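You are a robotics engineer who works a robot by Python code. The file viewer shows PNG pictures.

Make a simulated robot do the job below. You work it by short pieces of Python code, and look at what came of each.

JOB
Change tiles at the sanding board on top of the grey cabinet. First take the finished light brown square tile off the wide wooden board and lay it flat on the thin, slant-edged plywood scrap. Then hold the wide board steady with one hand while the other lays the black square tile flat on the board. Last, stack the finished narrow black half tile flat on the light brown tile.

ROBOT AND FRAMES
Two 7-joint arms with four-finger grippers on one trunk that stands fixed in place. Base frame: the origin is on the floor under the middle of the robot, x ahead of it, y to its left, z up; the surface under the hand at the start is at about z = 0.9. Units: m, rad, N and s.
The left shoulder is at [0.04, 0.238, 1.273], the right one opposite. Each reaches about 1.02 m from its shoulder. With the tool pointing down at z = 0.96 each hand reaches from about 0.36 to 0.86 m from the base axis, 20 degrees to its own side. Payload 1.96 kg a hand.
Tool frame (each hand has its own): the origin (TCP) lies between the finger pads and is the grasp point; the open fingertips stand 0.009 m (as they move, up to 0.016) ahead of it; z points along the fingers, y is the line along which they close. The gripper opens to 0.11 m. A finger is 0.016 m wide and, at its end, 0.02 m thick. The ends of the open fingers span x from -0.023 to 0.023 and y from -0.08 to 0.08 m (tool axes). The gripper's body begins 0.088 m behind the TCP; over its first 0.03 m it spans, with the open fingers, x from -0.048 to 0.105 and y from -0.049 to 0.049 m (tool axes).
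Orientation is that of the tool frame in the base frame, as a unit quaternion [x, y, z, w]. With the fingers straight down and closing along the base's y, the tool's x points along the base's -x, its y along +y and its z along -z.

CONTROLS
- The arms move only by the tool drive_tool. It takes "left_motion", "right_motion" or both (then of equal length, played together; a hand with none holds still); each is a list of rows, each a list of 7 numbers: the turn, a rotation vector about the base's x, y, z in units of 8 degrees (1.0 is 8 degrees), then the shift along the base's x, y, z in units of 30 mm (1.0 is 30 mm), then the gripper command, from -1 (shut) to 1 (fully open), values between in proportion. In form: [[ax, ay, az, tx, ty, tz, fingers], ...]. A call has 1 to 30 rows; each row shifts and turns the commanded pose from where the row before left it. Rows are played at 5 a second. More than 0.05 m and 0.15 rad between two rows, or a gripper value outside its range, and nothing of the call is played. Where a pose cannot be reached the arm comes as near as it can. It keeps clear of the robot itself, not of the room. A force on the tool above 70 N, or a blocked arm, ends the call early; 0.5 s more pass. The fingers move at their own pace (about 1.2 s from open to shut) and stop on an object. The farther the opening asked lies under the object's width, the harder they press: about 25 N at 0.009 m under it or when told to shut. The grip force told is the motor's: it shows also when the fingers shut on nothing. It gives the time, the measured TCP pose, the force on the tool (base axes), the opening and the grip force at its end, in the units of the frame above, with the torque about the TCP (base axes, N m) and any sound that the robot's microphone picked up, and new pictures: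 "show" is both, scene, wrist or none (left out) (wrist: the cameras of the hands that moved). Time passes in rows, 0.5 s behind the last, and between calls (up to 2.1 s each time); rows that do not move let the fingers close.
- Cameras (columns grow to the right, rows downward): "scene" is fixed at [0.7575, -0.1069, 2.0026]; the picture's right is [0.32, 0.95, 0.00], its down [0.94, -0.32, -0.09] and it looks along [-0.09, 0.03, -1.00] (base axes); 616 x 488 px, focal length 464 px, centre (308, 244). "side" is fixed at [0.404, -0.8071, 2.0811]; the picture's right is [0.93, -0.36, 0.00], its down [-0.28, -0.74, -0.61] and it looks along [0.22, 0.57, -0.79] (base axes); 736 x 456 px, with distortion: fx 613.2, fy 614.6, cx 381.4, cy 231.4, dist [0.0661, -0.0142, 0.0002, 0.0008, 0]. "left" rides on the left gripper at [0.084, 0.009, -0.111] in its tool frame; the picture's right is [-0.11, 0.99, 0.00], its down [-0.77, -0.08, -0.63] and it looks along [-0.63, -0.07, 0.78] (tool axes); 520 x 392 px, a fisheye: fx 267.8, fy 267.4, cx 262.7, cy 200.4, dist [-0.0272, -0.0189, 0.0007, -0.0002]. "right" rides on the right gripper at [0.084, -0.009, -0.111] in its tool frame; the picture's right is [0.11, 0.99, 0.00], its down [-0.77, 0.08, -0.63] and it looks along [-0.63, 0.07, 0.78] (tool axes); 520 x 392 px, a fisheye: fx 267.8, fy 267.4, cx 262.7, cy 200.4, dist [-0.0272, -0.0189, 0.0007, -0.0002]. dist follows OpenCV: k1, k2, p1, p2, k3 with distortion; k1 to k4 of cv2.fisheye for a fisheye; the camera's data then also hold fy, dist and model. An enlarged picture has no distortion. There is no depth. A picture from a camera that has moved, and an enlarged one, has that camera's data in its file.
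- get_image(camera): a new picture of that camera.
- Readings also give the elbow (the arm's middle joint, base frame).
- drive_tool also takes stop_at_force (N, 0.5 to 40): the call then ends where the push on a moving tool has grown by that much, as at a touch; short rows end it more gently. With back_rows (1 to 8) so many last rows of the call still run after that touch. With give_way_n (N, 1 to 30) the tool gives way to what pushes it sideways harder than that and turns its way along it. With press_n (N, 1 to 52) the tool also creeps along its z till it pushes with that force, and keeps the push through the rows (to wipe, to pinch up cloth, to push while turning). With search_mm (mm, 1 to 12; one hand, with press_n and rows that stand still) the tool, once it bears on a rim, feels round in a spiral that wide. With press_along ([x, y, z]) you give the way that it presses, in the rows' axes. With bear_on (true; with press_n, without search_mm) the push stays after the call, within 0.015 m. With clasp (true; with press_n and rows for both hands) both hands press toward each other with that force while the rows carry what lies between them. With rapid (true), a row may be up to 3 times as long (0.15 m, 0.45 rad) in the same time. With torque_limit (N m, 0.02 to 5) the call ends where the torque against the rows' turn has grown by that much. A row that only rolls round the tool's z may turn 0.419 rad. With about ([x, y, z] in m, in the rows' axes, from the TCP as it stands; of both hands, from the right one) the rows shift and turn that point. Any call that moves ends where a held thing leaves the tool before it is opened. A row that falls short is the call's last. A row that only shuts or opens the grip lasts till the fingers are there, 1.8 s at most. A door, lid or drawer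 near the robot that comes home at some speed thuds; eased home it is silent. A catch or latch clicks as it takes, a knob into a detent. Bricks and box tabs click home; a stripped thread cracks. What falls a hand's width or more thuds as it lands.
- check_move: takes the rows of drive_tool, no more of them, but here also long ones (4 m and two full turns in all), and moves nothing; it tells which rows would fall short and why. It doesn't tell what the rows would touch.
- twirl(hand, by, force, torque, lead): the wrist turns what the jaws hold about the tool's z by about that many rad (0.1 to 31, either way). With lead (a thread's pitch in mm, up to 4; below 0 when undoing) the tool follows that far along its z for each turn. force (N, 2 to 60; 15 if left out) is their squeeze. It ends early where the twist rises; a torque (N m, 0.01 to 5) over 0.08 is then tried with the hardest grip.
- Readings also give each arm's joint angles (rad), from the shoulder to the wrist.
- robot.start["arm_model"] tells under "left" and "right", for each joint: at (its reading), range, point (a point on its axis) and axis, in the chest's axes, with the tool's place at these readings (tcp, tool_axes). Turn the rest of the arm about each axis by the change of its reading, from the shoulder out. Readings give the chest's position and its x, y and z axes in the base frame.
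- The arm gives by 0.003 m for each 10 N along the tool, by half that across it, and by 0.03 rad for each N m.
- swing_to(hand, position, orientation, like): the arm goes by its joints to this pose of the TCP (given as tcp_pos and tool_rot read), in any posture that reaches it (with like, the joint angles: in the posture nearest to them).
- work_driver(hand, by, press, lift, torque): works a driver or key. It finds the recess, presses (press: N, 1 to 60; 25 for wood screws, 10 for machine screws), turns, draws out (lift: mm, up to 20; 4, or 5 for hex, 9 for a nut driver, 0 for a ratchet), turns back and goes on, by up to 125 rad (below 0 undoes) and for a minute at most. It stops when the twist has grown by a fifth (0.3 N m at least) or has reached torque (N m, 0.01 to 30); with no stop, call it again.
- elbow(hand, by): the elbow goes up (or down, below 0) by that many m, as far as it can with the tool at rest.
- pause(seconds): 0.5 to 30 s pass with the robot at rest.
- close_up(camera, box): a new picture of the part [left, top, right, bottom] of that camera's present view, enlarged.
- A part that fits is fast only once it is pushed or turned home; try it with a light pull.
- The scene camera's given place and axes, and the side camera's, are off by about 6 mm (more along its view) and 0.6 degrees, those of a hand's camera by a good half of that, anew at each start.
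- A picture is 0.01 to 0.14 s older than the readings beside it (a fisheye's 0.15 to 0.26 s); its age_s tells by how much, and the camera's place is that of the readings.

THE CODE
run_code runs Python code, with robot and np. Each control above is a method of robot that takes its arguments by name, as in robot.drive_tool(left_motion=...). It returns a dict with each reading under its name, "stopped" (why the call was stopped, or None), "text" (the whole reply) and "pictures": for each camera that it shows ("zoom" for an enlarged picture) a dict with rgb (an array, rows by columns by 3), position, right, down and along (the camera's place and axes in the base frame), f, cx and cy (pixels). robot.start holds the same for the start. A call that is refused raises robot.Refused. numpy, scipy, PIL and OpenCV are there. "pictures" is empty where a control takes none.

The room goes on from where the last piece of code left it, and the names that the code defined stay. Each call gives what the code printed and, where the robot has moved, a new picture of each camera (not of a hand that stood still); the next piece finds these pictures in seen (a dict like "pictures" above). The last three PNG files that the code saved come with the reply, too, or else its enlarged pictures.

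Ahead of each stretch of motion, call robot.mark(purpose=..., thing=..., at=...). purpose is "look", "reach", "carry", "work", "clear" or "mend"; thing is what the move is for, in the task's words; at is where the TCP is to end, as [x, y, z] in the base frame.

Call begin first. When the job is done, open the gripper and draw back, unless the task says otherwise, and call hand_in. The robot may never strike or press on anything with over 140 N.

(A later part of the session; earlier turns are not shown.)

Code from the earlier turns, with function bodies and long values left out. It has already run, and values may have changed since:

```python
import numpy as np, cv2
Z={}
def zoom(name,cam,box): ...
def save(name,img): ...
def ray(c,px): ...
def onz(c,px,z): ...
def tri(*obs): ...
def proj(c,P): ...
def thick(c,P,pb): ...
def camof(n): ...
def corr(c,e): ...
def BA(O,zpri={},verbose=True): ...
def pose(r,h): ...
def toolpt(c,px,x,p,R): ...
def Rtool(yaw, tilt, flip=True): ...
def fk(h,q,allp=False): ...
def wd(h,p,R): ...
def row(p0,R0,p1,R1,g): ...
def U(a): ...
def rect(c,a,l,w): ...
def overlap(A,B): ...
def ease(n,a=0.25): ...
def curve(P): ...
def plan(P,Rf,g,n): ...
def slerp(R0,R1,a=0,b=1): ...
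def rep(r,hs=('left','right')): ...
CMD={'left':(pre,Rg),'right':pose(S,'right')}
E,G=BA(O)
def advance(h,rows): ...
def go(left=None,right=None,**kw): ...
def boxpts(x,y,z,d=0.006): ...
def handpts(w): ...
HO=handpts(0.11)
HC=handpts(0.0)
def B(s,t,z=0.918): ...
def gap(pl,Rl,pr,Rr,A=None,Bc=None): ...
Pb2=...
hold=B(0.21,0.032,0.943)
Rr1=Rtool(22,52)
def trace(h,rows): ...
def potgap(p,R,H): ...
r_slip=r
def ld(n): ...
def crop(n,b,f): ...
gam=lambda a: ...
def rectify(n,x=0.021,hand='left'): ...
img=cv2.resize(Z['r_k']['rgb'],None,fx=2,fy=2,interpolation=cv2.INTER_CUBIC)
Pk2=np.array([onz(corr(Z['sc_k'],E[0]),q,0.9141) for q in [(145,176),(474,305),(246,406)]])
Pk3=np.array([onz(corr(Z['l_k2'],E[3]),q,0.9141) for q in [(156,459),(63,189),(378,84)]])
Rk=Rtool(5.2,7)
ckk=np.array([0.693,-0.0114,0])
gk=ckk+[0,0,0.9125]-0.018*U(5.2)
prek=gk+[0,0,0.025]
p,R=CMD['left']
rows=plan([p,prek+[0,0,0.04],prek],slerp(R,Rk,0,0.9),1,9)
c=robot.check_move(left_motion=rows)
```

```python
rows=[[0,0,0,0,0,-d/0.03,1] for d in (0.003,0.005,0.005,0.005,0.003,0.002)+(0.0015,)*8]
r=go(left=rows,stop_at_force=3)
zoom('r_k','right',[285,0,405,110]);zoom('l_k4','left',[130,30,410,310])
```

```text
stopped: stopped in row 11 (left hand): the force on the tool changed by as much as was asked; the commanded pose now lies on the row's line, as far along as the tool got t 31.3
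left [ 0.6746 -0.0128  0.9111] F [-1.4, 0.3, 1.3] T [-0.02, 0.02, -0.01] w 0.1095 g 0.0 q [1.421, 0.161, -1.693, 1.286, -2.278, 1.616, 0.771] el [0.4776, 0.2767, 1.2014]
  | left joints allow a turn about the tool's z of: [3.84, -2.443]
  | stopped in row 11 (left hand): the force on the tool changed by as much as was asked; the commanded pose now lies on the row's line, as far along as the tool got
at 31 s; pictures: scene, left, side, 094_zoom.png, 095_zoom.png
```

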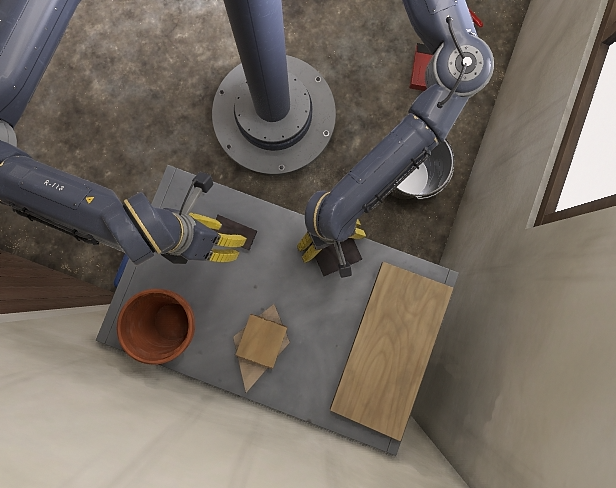

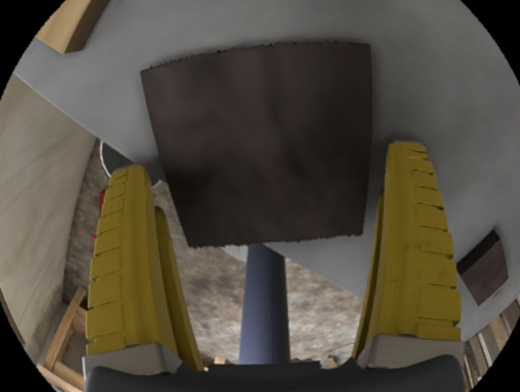

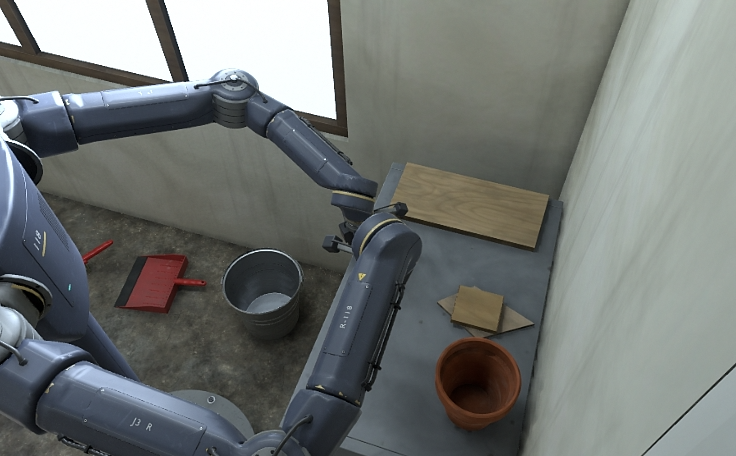

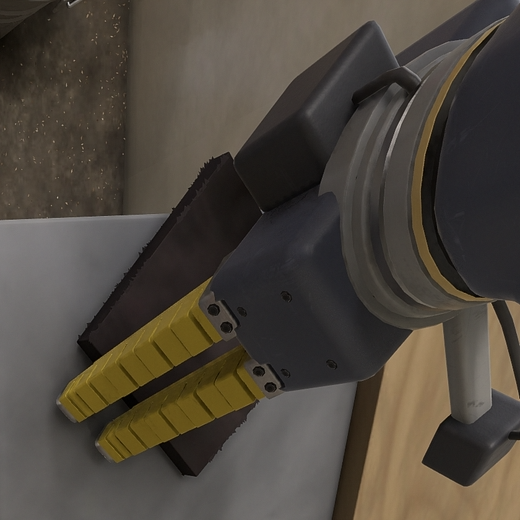

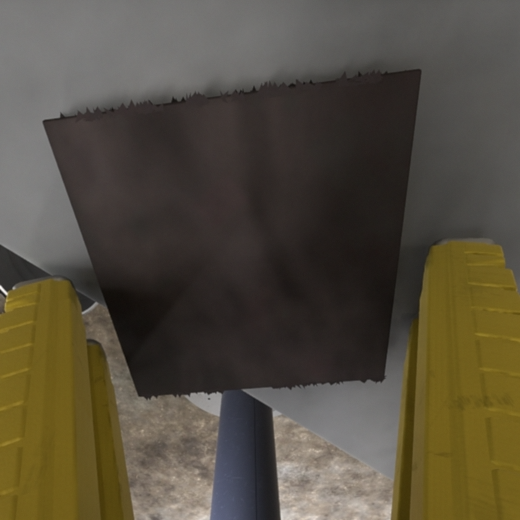

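```python
CMD['left']=(CMD['left'][0],Rk)
r=go(left=[[0,0,0,0,0,0.0025/0.03,1]]+[[0,0,0,0,0,0,-1]]*4)
r_gripk=r
zoom('r_k','right',[285,0,405,110]);zoom('l_k5','left',[130,30,410,310])
```

```text
stopped: None t 33.0
left [ 0.6731 -0.0124  0.915 ] F [0.6, -0.1, 0.4] T [0.01, -0.04, 0.0] w 0.0989 g 23.7 q [1.426, 0.164, -1.693, 1.293, -2.276, 1.621, 0.777] el [0.4787, 0.2784, 1.2064]
  | left joints allow a turn about the tool's z of: [3.84, -2.443]
at 33 s; pictures: scene, left, side, 098_zoom.png, 099_zoom.png
```

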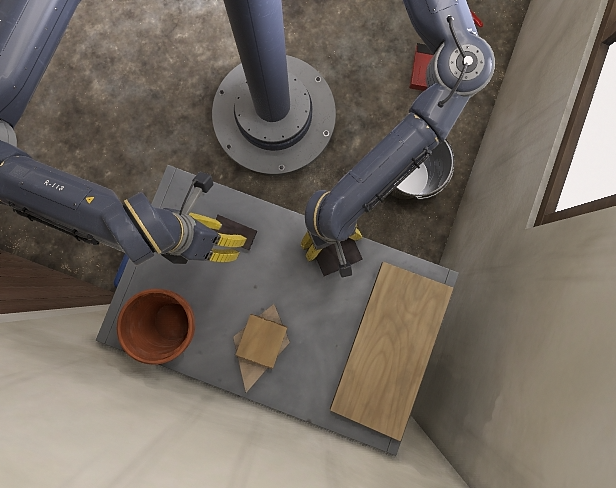

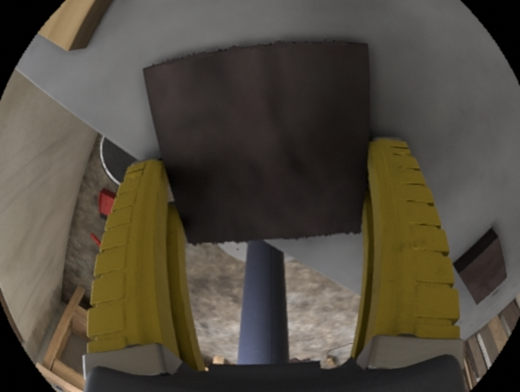

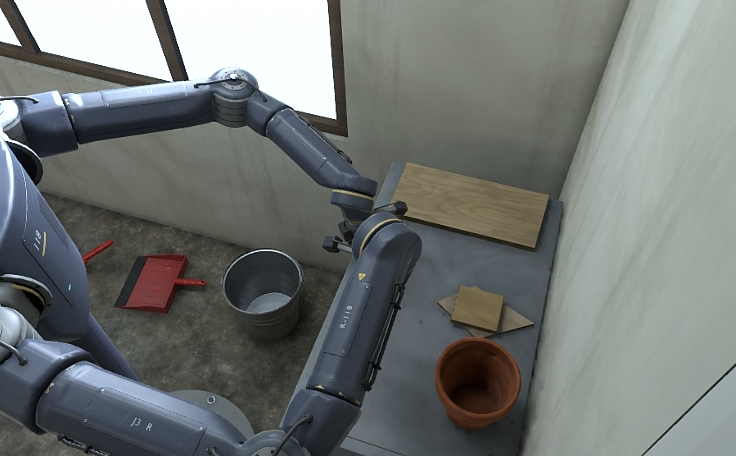

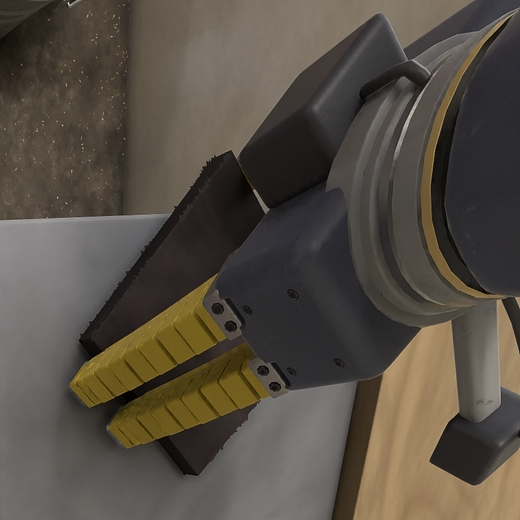

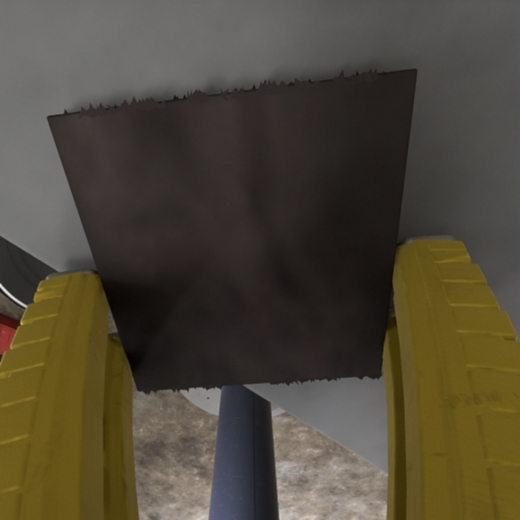

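```python
r=go(left=[[0,0,0,0,0,d/0.03,-1] for d in (0.001,0.002,0.003,0.004,0.002)])
zoom('r_k','right',[285,0,405,110]);zoom('l_k6','left',[130,30,410,310])
```

```text
stopped: None t 34.5
left [ 0.6746 -0.0121  0.9261] F [0.1, -1.0, -0.9] T [-0.01, 0.01, -0.02] w 0.0989 g 23.2 q [1.443, 0.169, -1.689, 1.304, -2.267, 1.635, 0.773] el [0.4796, 0.2791, 1.2113]
  | left joints allow a turn about the tool's z of: [3.84, -2.443]
at 34 s; pictures: scene, left, side, 102_zoom.png, 103_zoom.png
```

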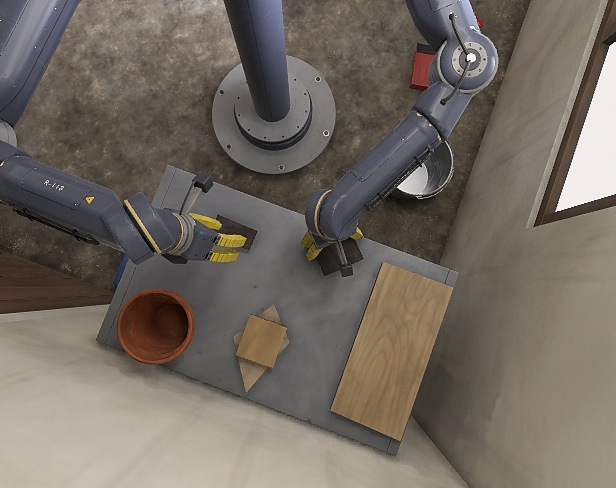

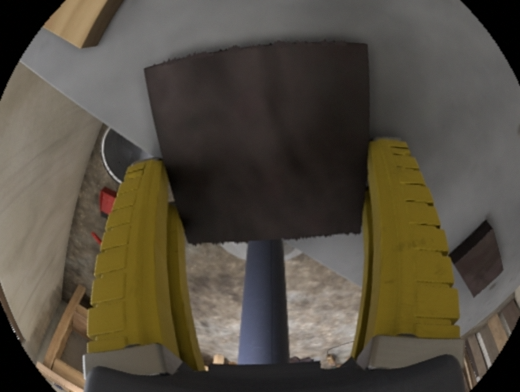

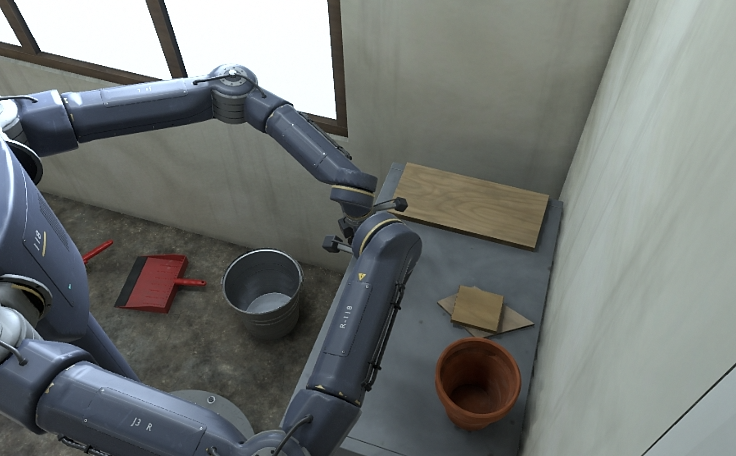

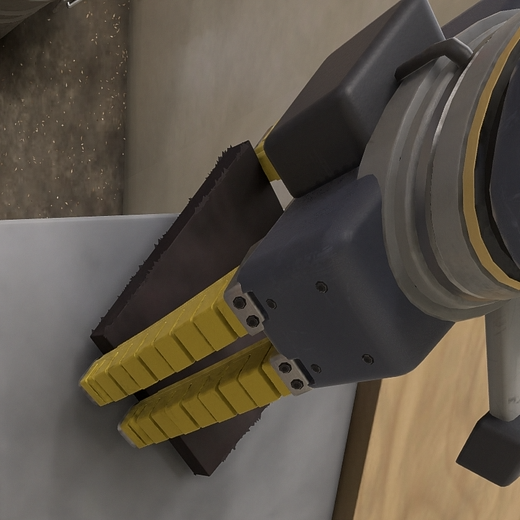

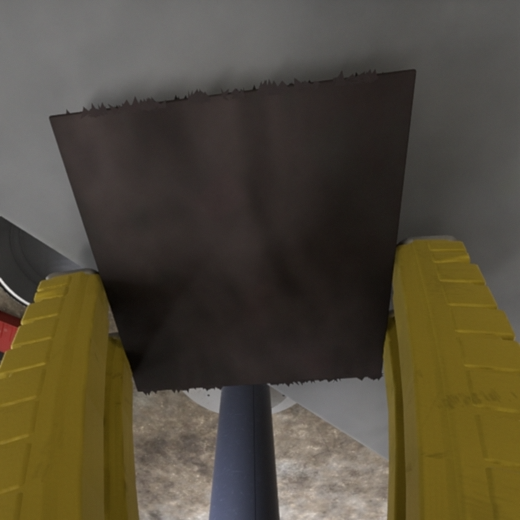

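```python
pl0,Rl0=CMD['left'];pr0,Rr0=CMD['right']
pm,Rm=pose(r,'left')
Pk=np.array([onz(corr(Z['l_k6'],E[3]),q,0.9141+0.0108) for q in [(381,377),(136,391),(50,117),(415,70)]])
print('tile rel',(Pk.mean(0)-pm)@U(5.2),(Pk.mean(0)-pm)@U(95.2),[np.degrees(np.arctan2(*(Pk[(i+1)%4]-Pk[i])[[1,0]])).round(1) for i in range(4)])
Rl1=Rtool(-38.7,7)
for s,t in [(0.059,0.059),(0.058,0.063),(0.061,0.061)]:
    lay=B(s-0.019,t,0.932);print(s,t,lay,wd('left',lay,Rl1),wd('left',lay,Rtool(-38.7,8)))
Rl1=Rtool(-38.7,8);lay=B(0.061-0.019,0.061,0.932)
for (s2,t2,hd,th2) in [(0.21,0.03,22,52),(0.21,0.03,30,54),(0.22,0.028,28,55),(0.21,0.028,35,55),(0.20,0.028,35,53),(0.20,0.03,40,55),(0.225,0.028,25,55)]:
    pr=B(s2,t2,0.944);Rr=Rtool(hd,th2);print('   right',s2,t2,hd,th2,pr,round(wd('right',pr,Rr),3),'gap',round(gap(lay,Rl1,pr,Rr),3),round(gap(lay+[0,0,0.03],Rl1,pr,Rr),3))
```

```text
tile rel 0.018158397727216304 0.0012927898164936335 [np.float64(93.9), np.float64(3.9), np.float64(-84.9), np.float64(-174.3)]
0.059 0.059 [0.8284 0.1085 0.932 ] 0.783361309614052 0.7800736291954907
0.058 0.063 [0.8302 0.1122 0.932 ] 0.7845256896683425 0.7812479239849851
0.061 0.061 [0.8313 0.1088 0.932 ] 0.7860702793811462 0.7827838789515319
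   right 0.21 0.03 22 52 [ 0.9428 -0.0207  0.944 ] 0.775 gap 0.029 0.044
   right 0.21 0.03 30 54 [ 0.9428 -0.0207  0.944 ] 0.778 gap 0.04 0.048
   right 0.22 0.028 28 55 [ 0.9493 -0.0285  0.944 ] 0.78 gap 0.045 0.057
   right 0.21 0.028 35 55 [ 0.9415 -0.0222  0.944 ] 0.782 gap 0.049 0.051
   right 0.2 0.028 35 53 [ 0.9337 -0.016   0.944 ] 0.778 gap 0.043 0.042
   right 0.2 0.03 40 55 [ 0.935  -0.0144  0.944 ] 0.784 gap 0.047 0.044
   right 0.225 0.028 25 55 [ 0.9532 -0.0316  0.944 ] 0.78 gap 0.044 0.06
at 34 s; pictures: none, as the robot has not moved
```

```python
lay=B(0.060-0.0185,0.059,0.932);hov=lay+[0,0,0.018]-0.006*U(-38.8)
hold=B(0.212,0.029,0.944);Rr1=Rtool(30,54);prer=hold+[0,0,0.012]
rowsL=plan([pl0,pl0+[0.008,0.003,0.026],[0.75,0.035,0.953],hov],slerp(Rl0,Rl1,0.05,1),-1,16)+[[0,0,0,0,0,0,-1]]*4
rowsR=plan([pr0,[0.80,-0.17,1.09],hold+[-0.01,-0.006,0.06],prer],slerp(Rr0,Rr1,0,0.93),-1,20)
TL,TR=trace('left',rowsL),trace('right',rowsR)
print([round(gap(*a,*b),3).item() for a,b in zip(TL,TR)])
print('left t,z',[(round((a[0]-G['board'][0])@U(51.2),3).item(),round(a[0][2],3).item()) for a in TL[:16]])
print('pot',min(potgap(*b,HO) for b in TR),'lowest',[round((b[1].apply(HC)+b[0])[:,2].min(),3).item() for b in TR])
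c=robot.check_move(left_motion=rowsL+[[0,0,0,0,0,0,-1],row(hov,Rl1,lay-[0,0,0.003],Rl1,-1)],right_motion=rowsR+[[0,0,0,0,0,-0.016/0.03,-1],[0,0,0,0,0,0,-1]]);print(c['text'])
```

```text
len 0.207 max step 0.016 m 0.061 rad
len 0.437 max step 0.027 m 0.116 rad
[0.12, 0.115, 0.111, 0.107, 0.108, 0.112, 0.12, 0.122, 0.122, 0.119, 0.107, 0.094, 0.082, 0.073, 0.069, 0.06, 0.052, 0.044, 0.044, 0.045]
left t,z [(-0.131, 0.928), (-0.127, 0.936), (-0.118, 0.945), (-0.104, 0.95), (-0.089, 0.952), (-0.074, 0.952), (-0.059, 0.952), (-0.043, 0.952), (-0.028, 0.952), (-0.012, 0.952), (0.003, 0.951), (0.019, 0.951), (0.034, 0.951), (0.047, 0.95), (0.056, 0.95), (0.059, 0.95)]
pot 0.10831152603606282 lowest [1.107, 1.104, 1.099, 1.092, 1.084, 1.076, 1.068, 1.06, 1.052, 1.043, 1.034, 1.024, 1.014, 1.003, 0.99, 0.976, 0.96, 0.945, 0.934, 0.93]
every row is in reach
at 34 s; pictures: scene, side
```

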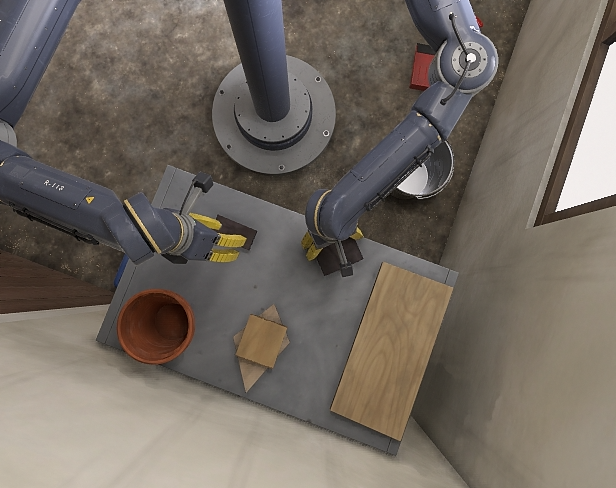

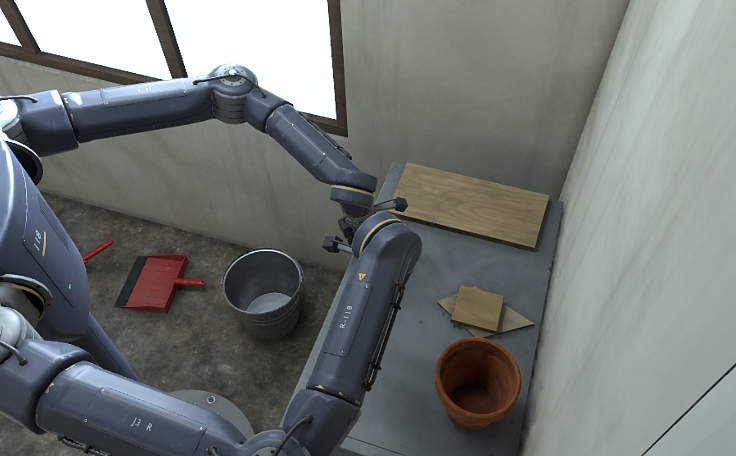

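```python
robot.mark(purpose='reach',thing='wide wooden board',at=hold.tolist())
r=go(left=rowsL,right=rowsR)
zoom('l_k7','left',[130,30,410,310]);zoom('si_h','side',[330,110,580,290])
```

```text
stopped: None t 38.8
left [0.8235 0.1112 0.9499] F [-0.5, 0.6, -0.1] T [0.04, 0.0, 0.03] w 0.0989 g 23.0 q [1.473, 0.124, -1.688, 0.607, -1.936, 1.513, -0.635] el [0.4828, 0.2635, 1.2236]
right [ 0.9424 -0.0235  0.9548] F [-0.6, -0.1, -0.2] T [-0.04, 0.01, 0.01] w 0.0 g 20.3 q [1.182, 0.021, -0.899, 0.531, -2.307, 0.702, -0.428] el [0.4595, -0.225, 1.1244]
  | left joints allow a turn about the tool's z of: [2.269, -3.665]
  | right joints allow a turn about the tool's z of: [3.665, -2.618]
at 39 s; pictures: scene, right, left, side, 108_zoom.png, 109_zoom.png
```

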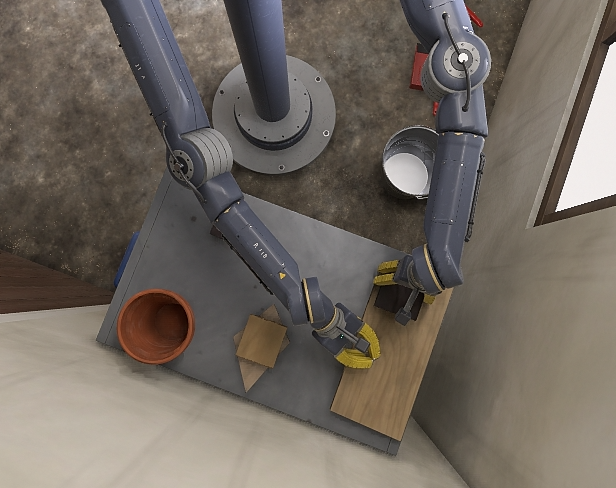

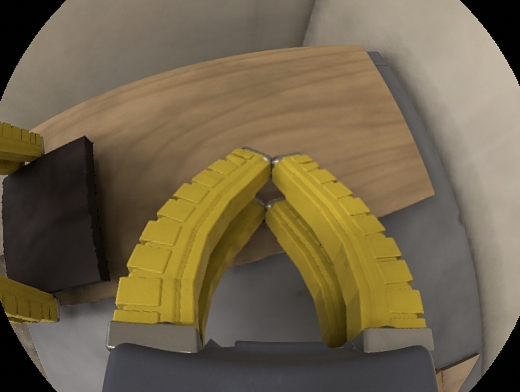

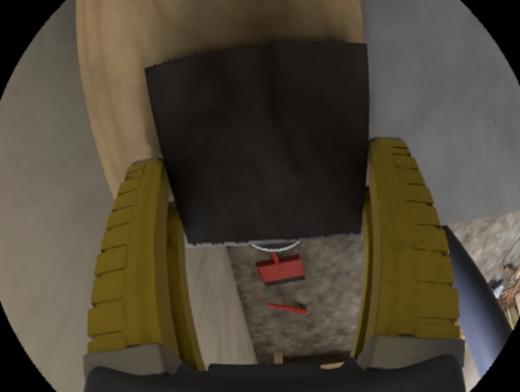

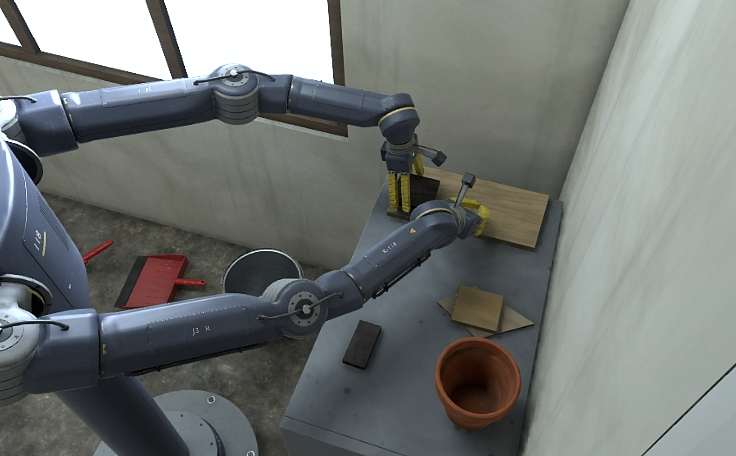

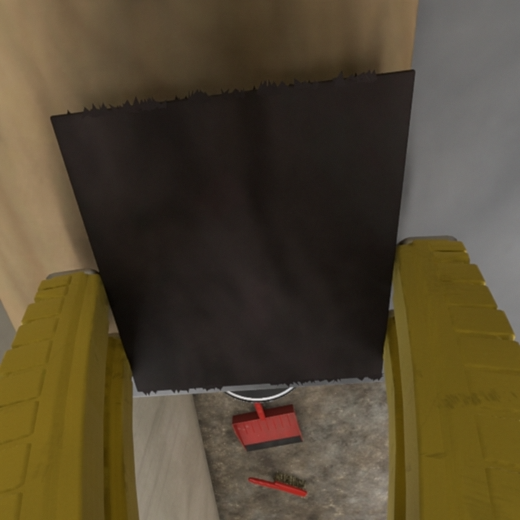

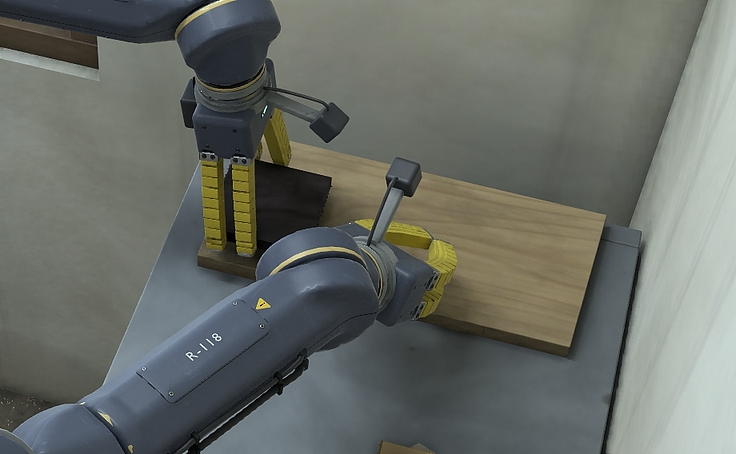

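```python
robot.mark(purpose='work',thing='wide wooden board',at=hold.tolist())
r=go(right=[[0,0,0,0,0,-d/0.03,-1] for d in (0.003,0.004,0.003)+(0.0015,)*8],stop_at_force=3)
if r['stopped']:
    r=go(right=[[0,0,0,0,0,0,-1]]*5,press_n=10,press_along=[0,0,-1],bear_on=True)
zoom('r_h','right',[170,110,380,300]);zoom('sc_h','scene',[320,250,470,400])
```

```text
stopped: stopped in row 7 (right hand): the force on the tool changed by as much as was asked; the commanded pose now lies on the row's line, as far along as the tool got t 40.7
right [ 0.9435 -0.0228  0.9434] F [-0.6, -0.3, 0.3] T [-0.02, -0.01, -0.02] w 0.0 g 20.3 q [1.178, 0.003, -0.888, 0.485, -2.278, 0.672, -0.466] el [0.4568, -0.2139, 1.1235]
  | right joints allow a turn about the tool's z of: [3.665, -2.618]
  | stopped in row 7 (right hand): the force on the tool changed by as much as was asked; the commanded pose now lies on the row's line, as far along as the tool got
stopped: None t 41.9
right [ 0.9438 -0.0226  0.9431] F [-1.7, 1.6, 9.2] T [0.03, 0.12, -0.01] w 0.0 g 19.2 q [1.18, 0.002, -0.885, 0.475, -2.269, 0.667, -0.476] el [0.4568, -0.2125, 1.1204]
  | right joints allow a turn about the tool's z of: [3.665, -2.618]
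at 42 s; pictures: scene, right, side, 113_zoom.png, 114_zoom.png
```

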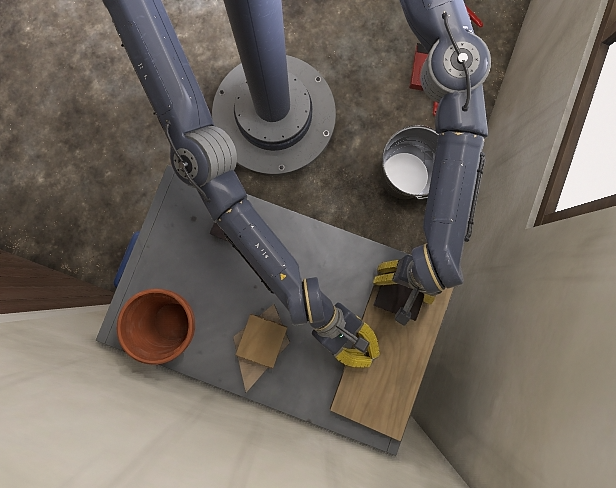

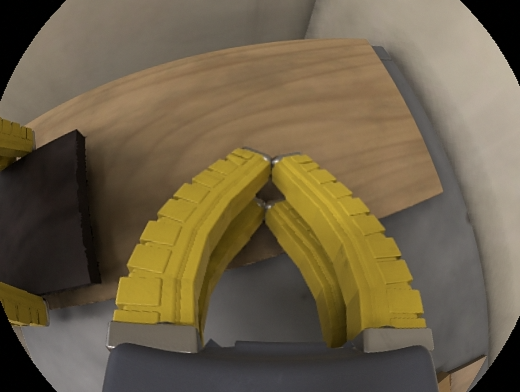

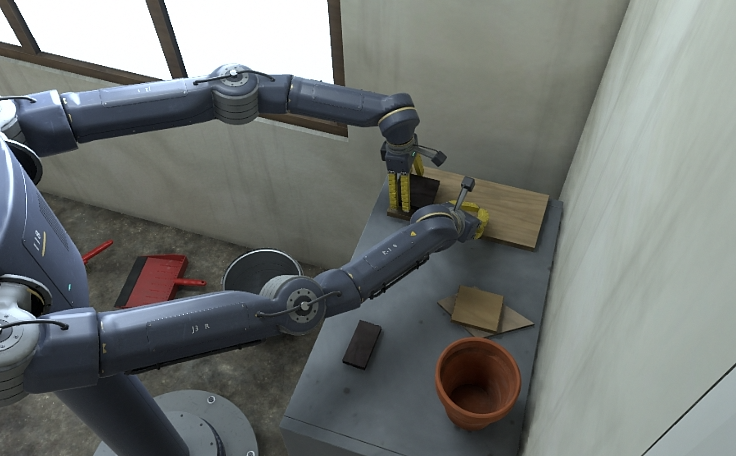

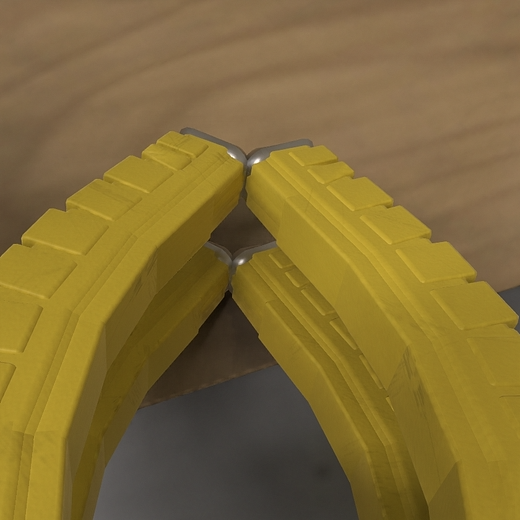

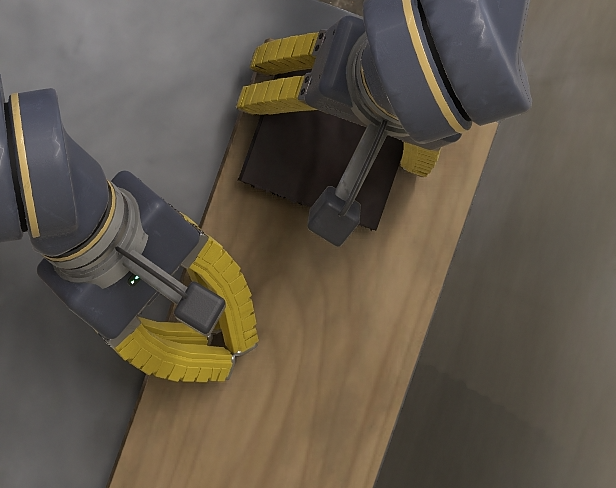

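```python
def st(P): P=np.atleast_2d(P)-G['board'][0];return np.c_[P@U(-38.8),P@U(51.2)]
print(st([onz(corr(Z['sc_h'],E[0]),q,0.947) for q in [(239,181),(378,228)]]))
p,R=CMD['left']
lay2=lay+0.001*U(-38.8)
robot.mark(purpose='carry',thing='black square tile',at=lay2.tolist())
rows=plan([p,lay2+[0,0,0.014],lay2+[0,0,0.004]],lambda s:R,-1,4)+[[0,0,0,0,0,-0.001/0.03,-1]]*9
r=go(left=rows,stop_at_force=3);rep(r,['right'])
zoom('si_k','side',[370,150,493,226]);zoom('l_k8','left',[130,30,410,310]);zoom('r_k8','right',[0,110,200,340])
```

```text
[[0.1043 0.0087]
 [0.1011 0.1105]]
len 0.016 max step 0.005 m 0.000 rad
stopped: stopped in row 9 (left hand): the force on the tool changed by as much as was asked; the commanded pose now lies on the row's line, as far along as the tool got t 44.2
left [0.8287 0.1068 0.9328] F [-0.3, -0.4, -0.8] T [0.01, -0.07, 0.02] w 0.0989 g 23.6 q [1.445, 0.07, -1.684, 0.492, -1.923, 1.494, -0.691] el [0.4788, 0.2333, 1.2148]
  | left joints allow a turn about the tool's z of: [2.269, -3.665]
  | stopped in row 9 (left hand): the force on the tool changed by as much as was asked; the commanded pose now lies on the row's line, as far along as the tool got
stopped: stopped in row 9 (left hand): the force on the tool changed by as much as was asked; the commanded pose now lies on the row's line, as far along as the tool got t 44.2
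right [ 0.9437 -0.0227  0.9431] F [-1.8, 1.7, 9.7] T [0.01, 0.1, -0.04] w 0.0 g 19.2 q [1.18, 0.0, -0.885, 0.475, -2.267, 0.667, -0.478] el [0.4568, -0.2125, 1.1204]
at 44 s; pictures: scene, left, side, 117_zoom.png, 118_zoom.png, 119_zoom.png
```

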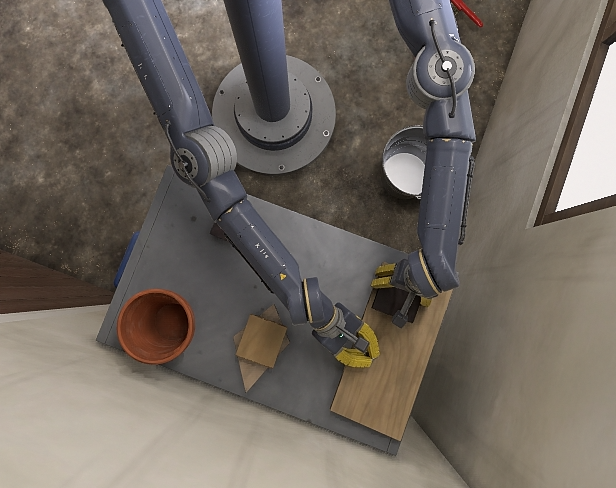

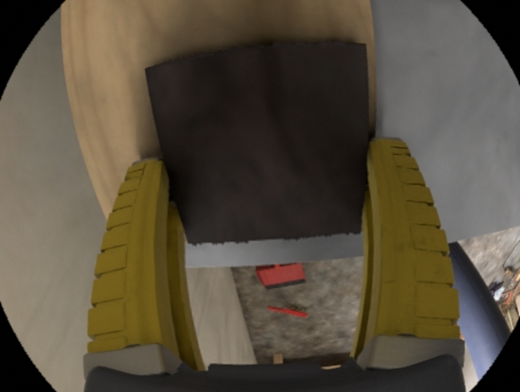

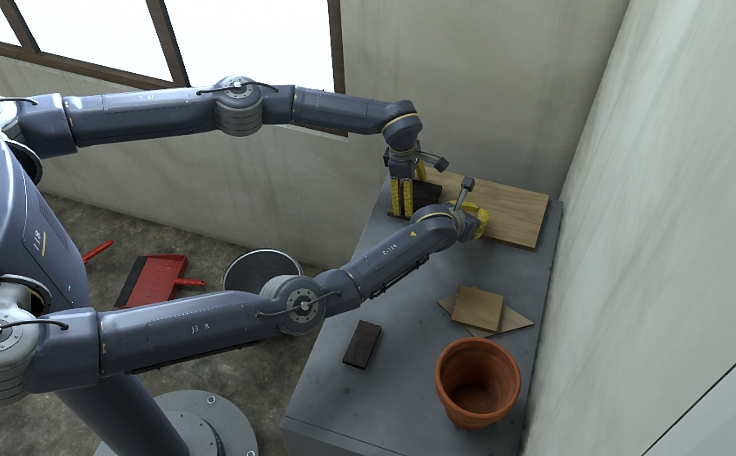

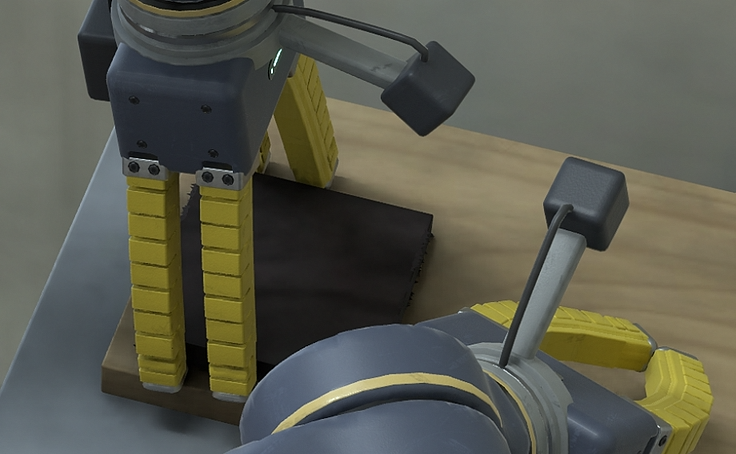

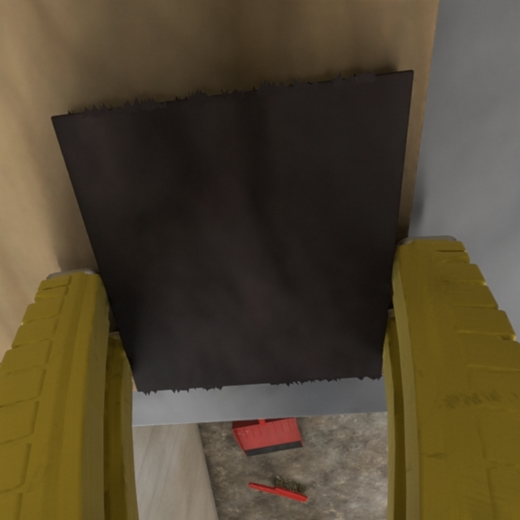

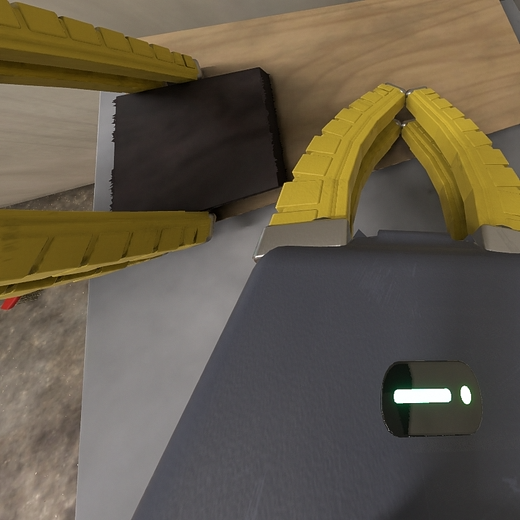

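```python
p=CMD['left'][0];CMD['left']=(p,Rl1)
home=np.array([0.62,0.25,1.08])
rows=plan([p,p+[-0.003,0.002,0.08],home],lambda s:Rl1,1,13)
c=robot.check_move(left_motion=rows);print(c['text'])
robot.mark(purpose='clear',thing='black square tile',at=home.tolist())
r=go(left=[[0,0,0,0,0,0,1]]);rep(r,['right'])
if c['text'].startswith('every') and r['left_gripper_width']>0.107:
    r=go(left=rows);rep(r,['right'])
zoom('sc_k9','scene',[340,255,468,357]);zoom('si_k9','side',[370,150,493,226]);zoom('r_k9','right',[0,110,200,340])
```

```text
len 0.306 max step 0.029 m 0.000 rad
every row is in reach
stopped: None t 45.0
left [0.8283 0.1069 0.9333] F [-0.2, 1.3, 0.8] T [0.03, -0.01, -0.02] w 0.1098 g 0.0 q [1.447, 0.073, -1.684, 0.501, -1.925, 1.494, -0.686] el [0.4824, 0.2378, 1.2126]
  | left joints allow a turn about the tool's z of: [2.269, -3.665]
stopped: None t 45.0
right [ 0.9437 -0.0227  0.9431] F [-1.6, 0.8, 9.4] T [0.02, 0.07, -0.04] w 0.0 g 19.4 q [1.18, 0.0, -0.885, 0.475, -2.267, 0.667, -0.478] el [0.4568, -0.2125, 1.1204]
stopped: None t 48.2
left [0.6204 0.2497 1.0819] F [0.8, -0.6, 0.1] T [0.0, 0.01, 0.0] w 0.1098 g 0.1 q [1.726, 0.798, -1.712, 1.763, -2.014, 1.651, -0.209] el [0.3671, 0.5313, 1.3212]
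  | left joints allow a turn about the tool's z of: [2.793, -3.665]
stopped: None t 48.2
right [ 0.9437 -0.0227  0.9431] F [-0.8, 0.8, 9.8] T [0.01, 0.1, 0.01] w 0.0 g 19.9 q [1.18, 0.0, -0.885, 0.475, -2.267, 0.667, -0.478] el [0.4568, -0.2125, 1.1204]
at 48 s; pictures: scene, left, side, 124_zoom.png, 125_zoom.png, 126_zoom.png
```

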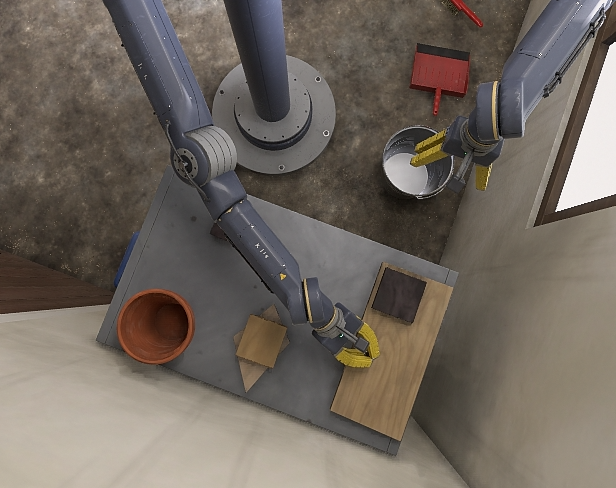

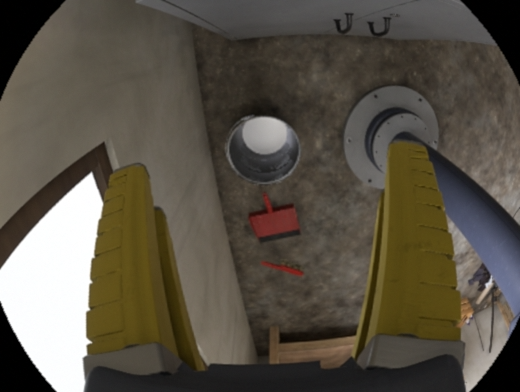

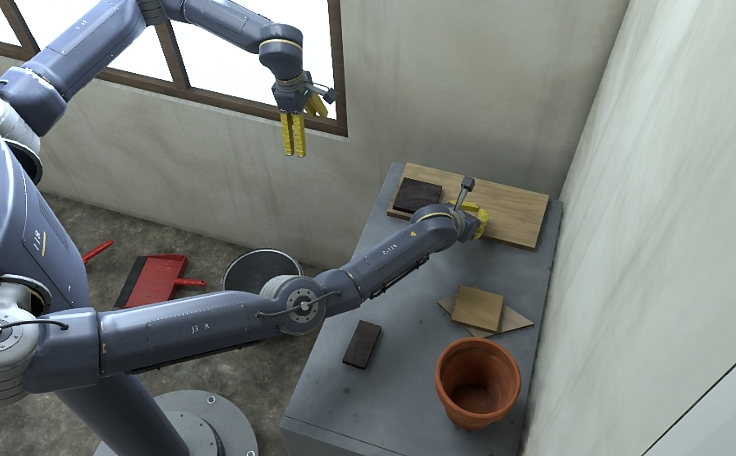

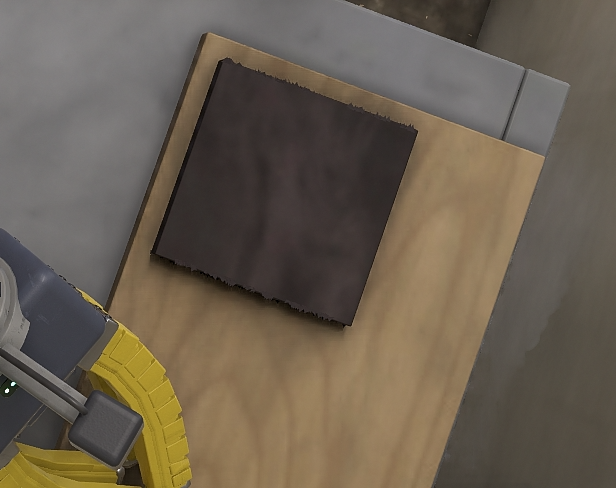

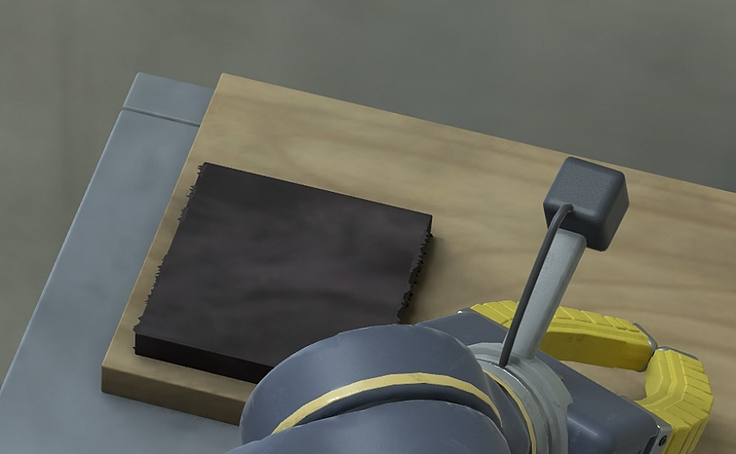

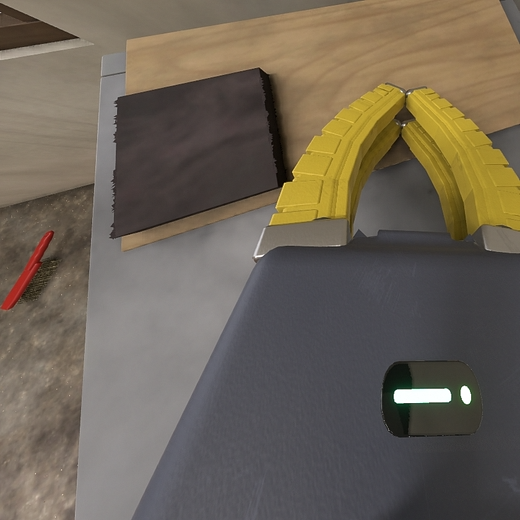

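```python
p,R=pose(r,'right');CMD['right']=(p,R)
ch=G['half'].mean(0);Rh=Rtool(48.8,7.5);OFF=0.013
gh=np.r_[ch[:2],0.9195]-OFF*U(48.8);preh=gh+[0,0,0.04]
rows=plan([p,p+[-0.004,-0.002,0.065],[0.66,-0.18,1.03],preh+[0,0,0.04],preh],slerp(R,Rh,0.08,0.92),lambda s:float(np.interp(s,[0.08,0.6],[-1,0.4])),22)
TR=trace('right',rows);print('pot',min(potgap(*b,HO) for b in TR))
cb2=Pb2.mean(0);Rs=Rtool(-37.7,7.5);stack=np.r_[cb2[:2],0.9195+0.0222]-OFF*U(-37.7);print(stack,wd('right',stack,Rs))
c=robot.check_move(right_motion=rows+[row(preh,Rh,gh,Rh,0.4),row(gh,Rh,stack+[0,0,0.03],Rs,0.4),row(stack+[0,0,0.03],Rs,stack,Rs,0.4)]);print(c['text'])
if c['text'].startswith('every'):
    robot.mark(purpose='reach',thing='narrow black half tile',at=gh.tolist())
    r=go(right=rows);print(preh,np.degrees((pose(r,'right')[1]*Rh.inv()).as_rotvec()))
    zoom('r_half2','right',[160,40,370,250]);print(proj(corr(Z['r_half2'],E[2]),G['half']))
    zoom('si_half2','side',[301,296,424,382])
```

```text
len 0.489 max step 0.027 m 0.057 rad
pot 0.07378128501159706
[ 0.8336 -0.2316  0.9417] 0.777586642207237
every row is in reach
stopped: None t 53.0
right [ 0.5733 -0.2373  0.9536] F [0.0, 0.3, 0.2] T [0.03, -0.01, -0.02] w 0.0778 g 2.5 q [1.272, 0.824, -1.403, 1.887, -2.342, 1.742, -0.339] el [0.3524, -0.5395, 1.1842]
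  | right joints allow a turn about the tool's z of: [3.665, -2.967]
[ 0.5733 -0.2356  0.9595] [ 0.1245 -0.2392 -0.2985]
[[174.7983 422.9153]
 [185.5846 115.1763]
 [363.098  133.4447]
 [307.9784 432.0298]]
at 53 s; pictures: scene, right, side, 130_zoom.png, 131_zoom.png
```

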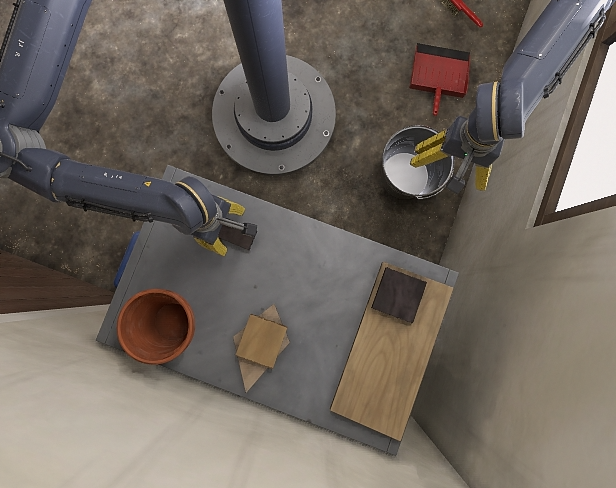

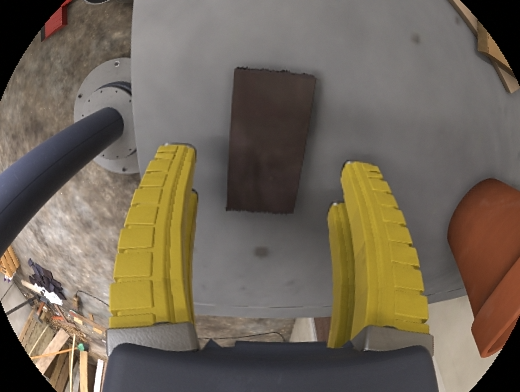

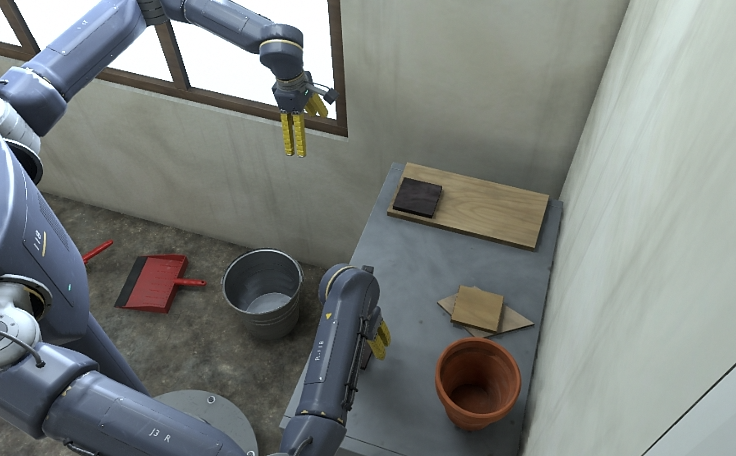

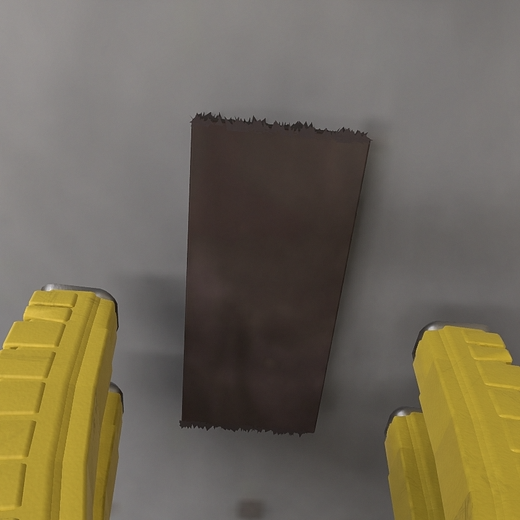

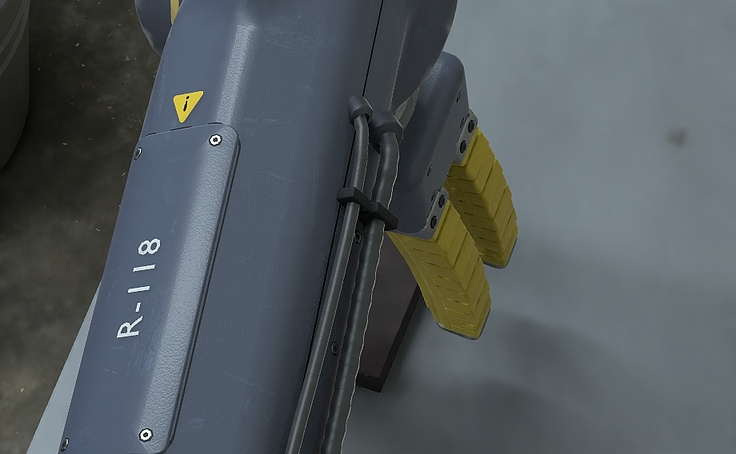

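```python
p,R=pose(r,'right');CMD['right']=(p,R)
c=corr(Z['r_half2'],E[2])
Ph=np.array([onz(c,q,0.9135) for q in [(182,425),(192,120),(370,139),(314,433)]])
print(Ph.mean(0),[np.degrees(np.arctan2(*(Ph[(i+1)%4]-Ph[i])[[1,0]])).round(1) for i in range(4)],R.inv().apply(Ph.mean(0)-p))
print([toolpt(c,q,0.021,p,R) for q in [(42,287),(488,325)]])
cen=(Ph.mean(0)+ch)/2
gh=np.r_[cen[:2],0.9197]-OFF*U(48.8);print(gh)
robot.mark(purpose='reach',thing='narrow black half tile',at=gh.tolist())
rows=plan([p,gh+[0,0,0.02],gh],slerp(R,Rh),0.4,7)
r=go(right=rows,stop_at_force=3)
if r['stopped'] is None:
    r=go(right=[[0,0,0,0,0,0,-1]]*2)
zoom('r_half3','right',[150,30,380,260]);zoom('si_half3','side',[301,306,424,382])
```

```text
[ 0.5829 -0.2282  0.9135] [np.float64(49.2), np.float64(-40.7), np.float64(-130.9), np.float64(140.0)] [0.0077 0.0011 0.0415]
[array([ 0.021 , -0.0584,  0.0121]), array([0.021 , 0.0626, 0.0157])]
[ 0.5738 -0.2368  0.9197]
len 0.034 max step 0.006 m 0.001 rad
stopped: None t 55.0
right [ 0.5744 -0.2359  0.9202] F [-0.2, 0.2, -0.3] T [-0.01, -0.02, 0.0] w 0.0778 g 1.4 q [1.223, 0.806, -1.421, 1.852, -2.365, 1.696, -0.337] el [0.3538, -0.5342, 1.1643]
  | right joints allow a turn about the tool's z of: [3.665, -2.967]
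stopped: None t 56.4
right [ 0.5743 -0.2361  0.9213] F [-0.6, -0.8, 3.2] T [0.02, 0.01, -0.02] w 0.0471 g 26.4 q [1.225, 0.808, -1.421, 1.854, -2.367, 1.696, -0.335] el [0.3523, -0.5358, 1.1655]
  | right joints allow a turn about the tool's z of: [3.665, -2.967]
at 56 s; pictures: scene, right, side, 135_zoom.png, 136_zoom.png
```

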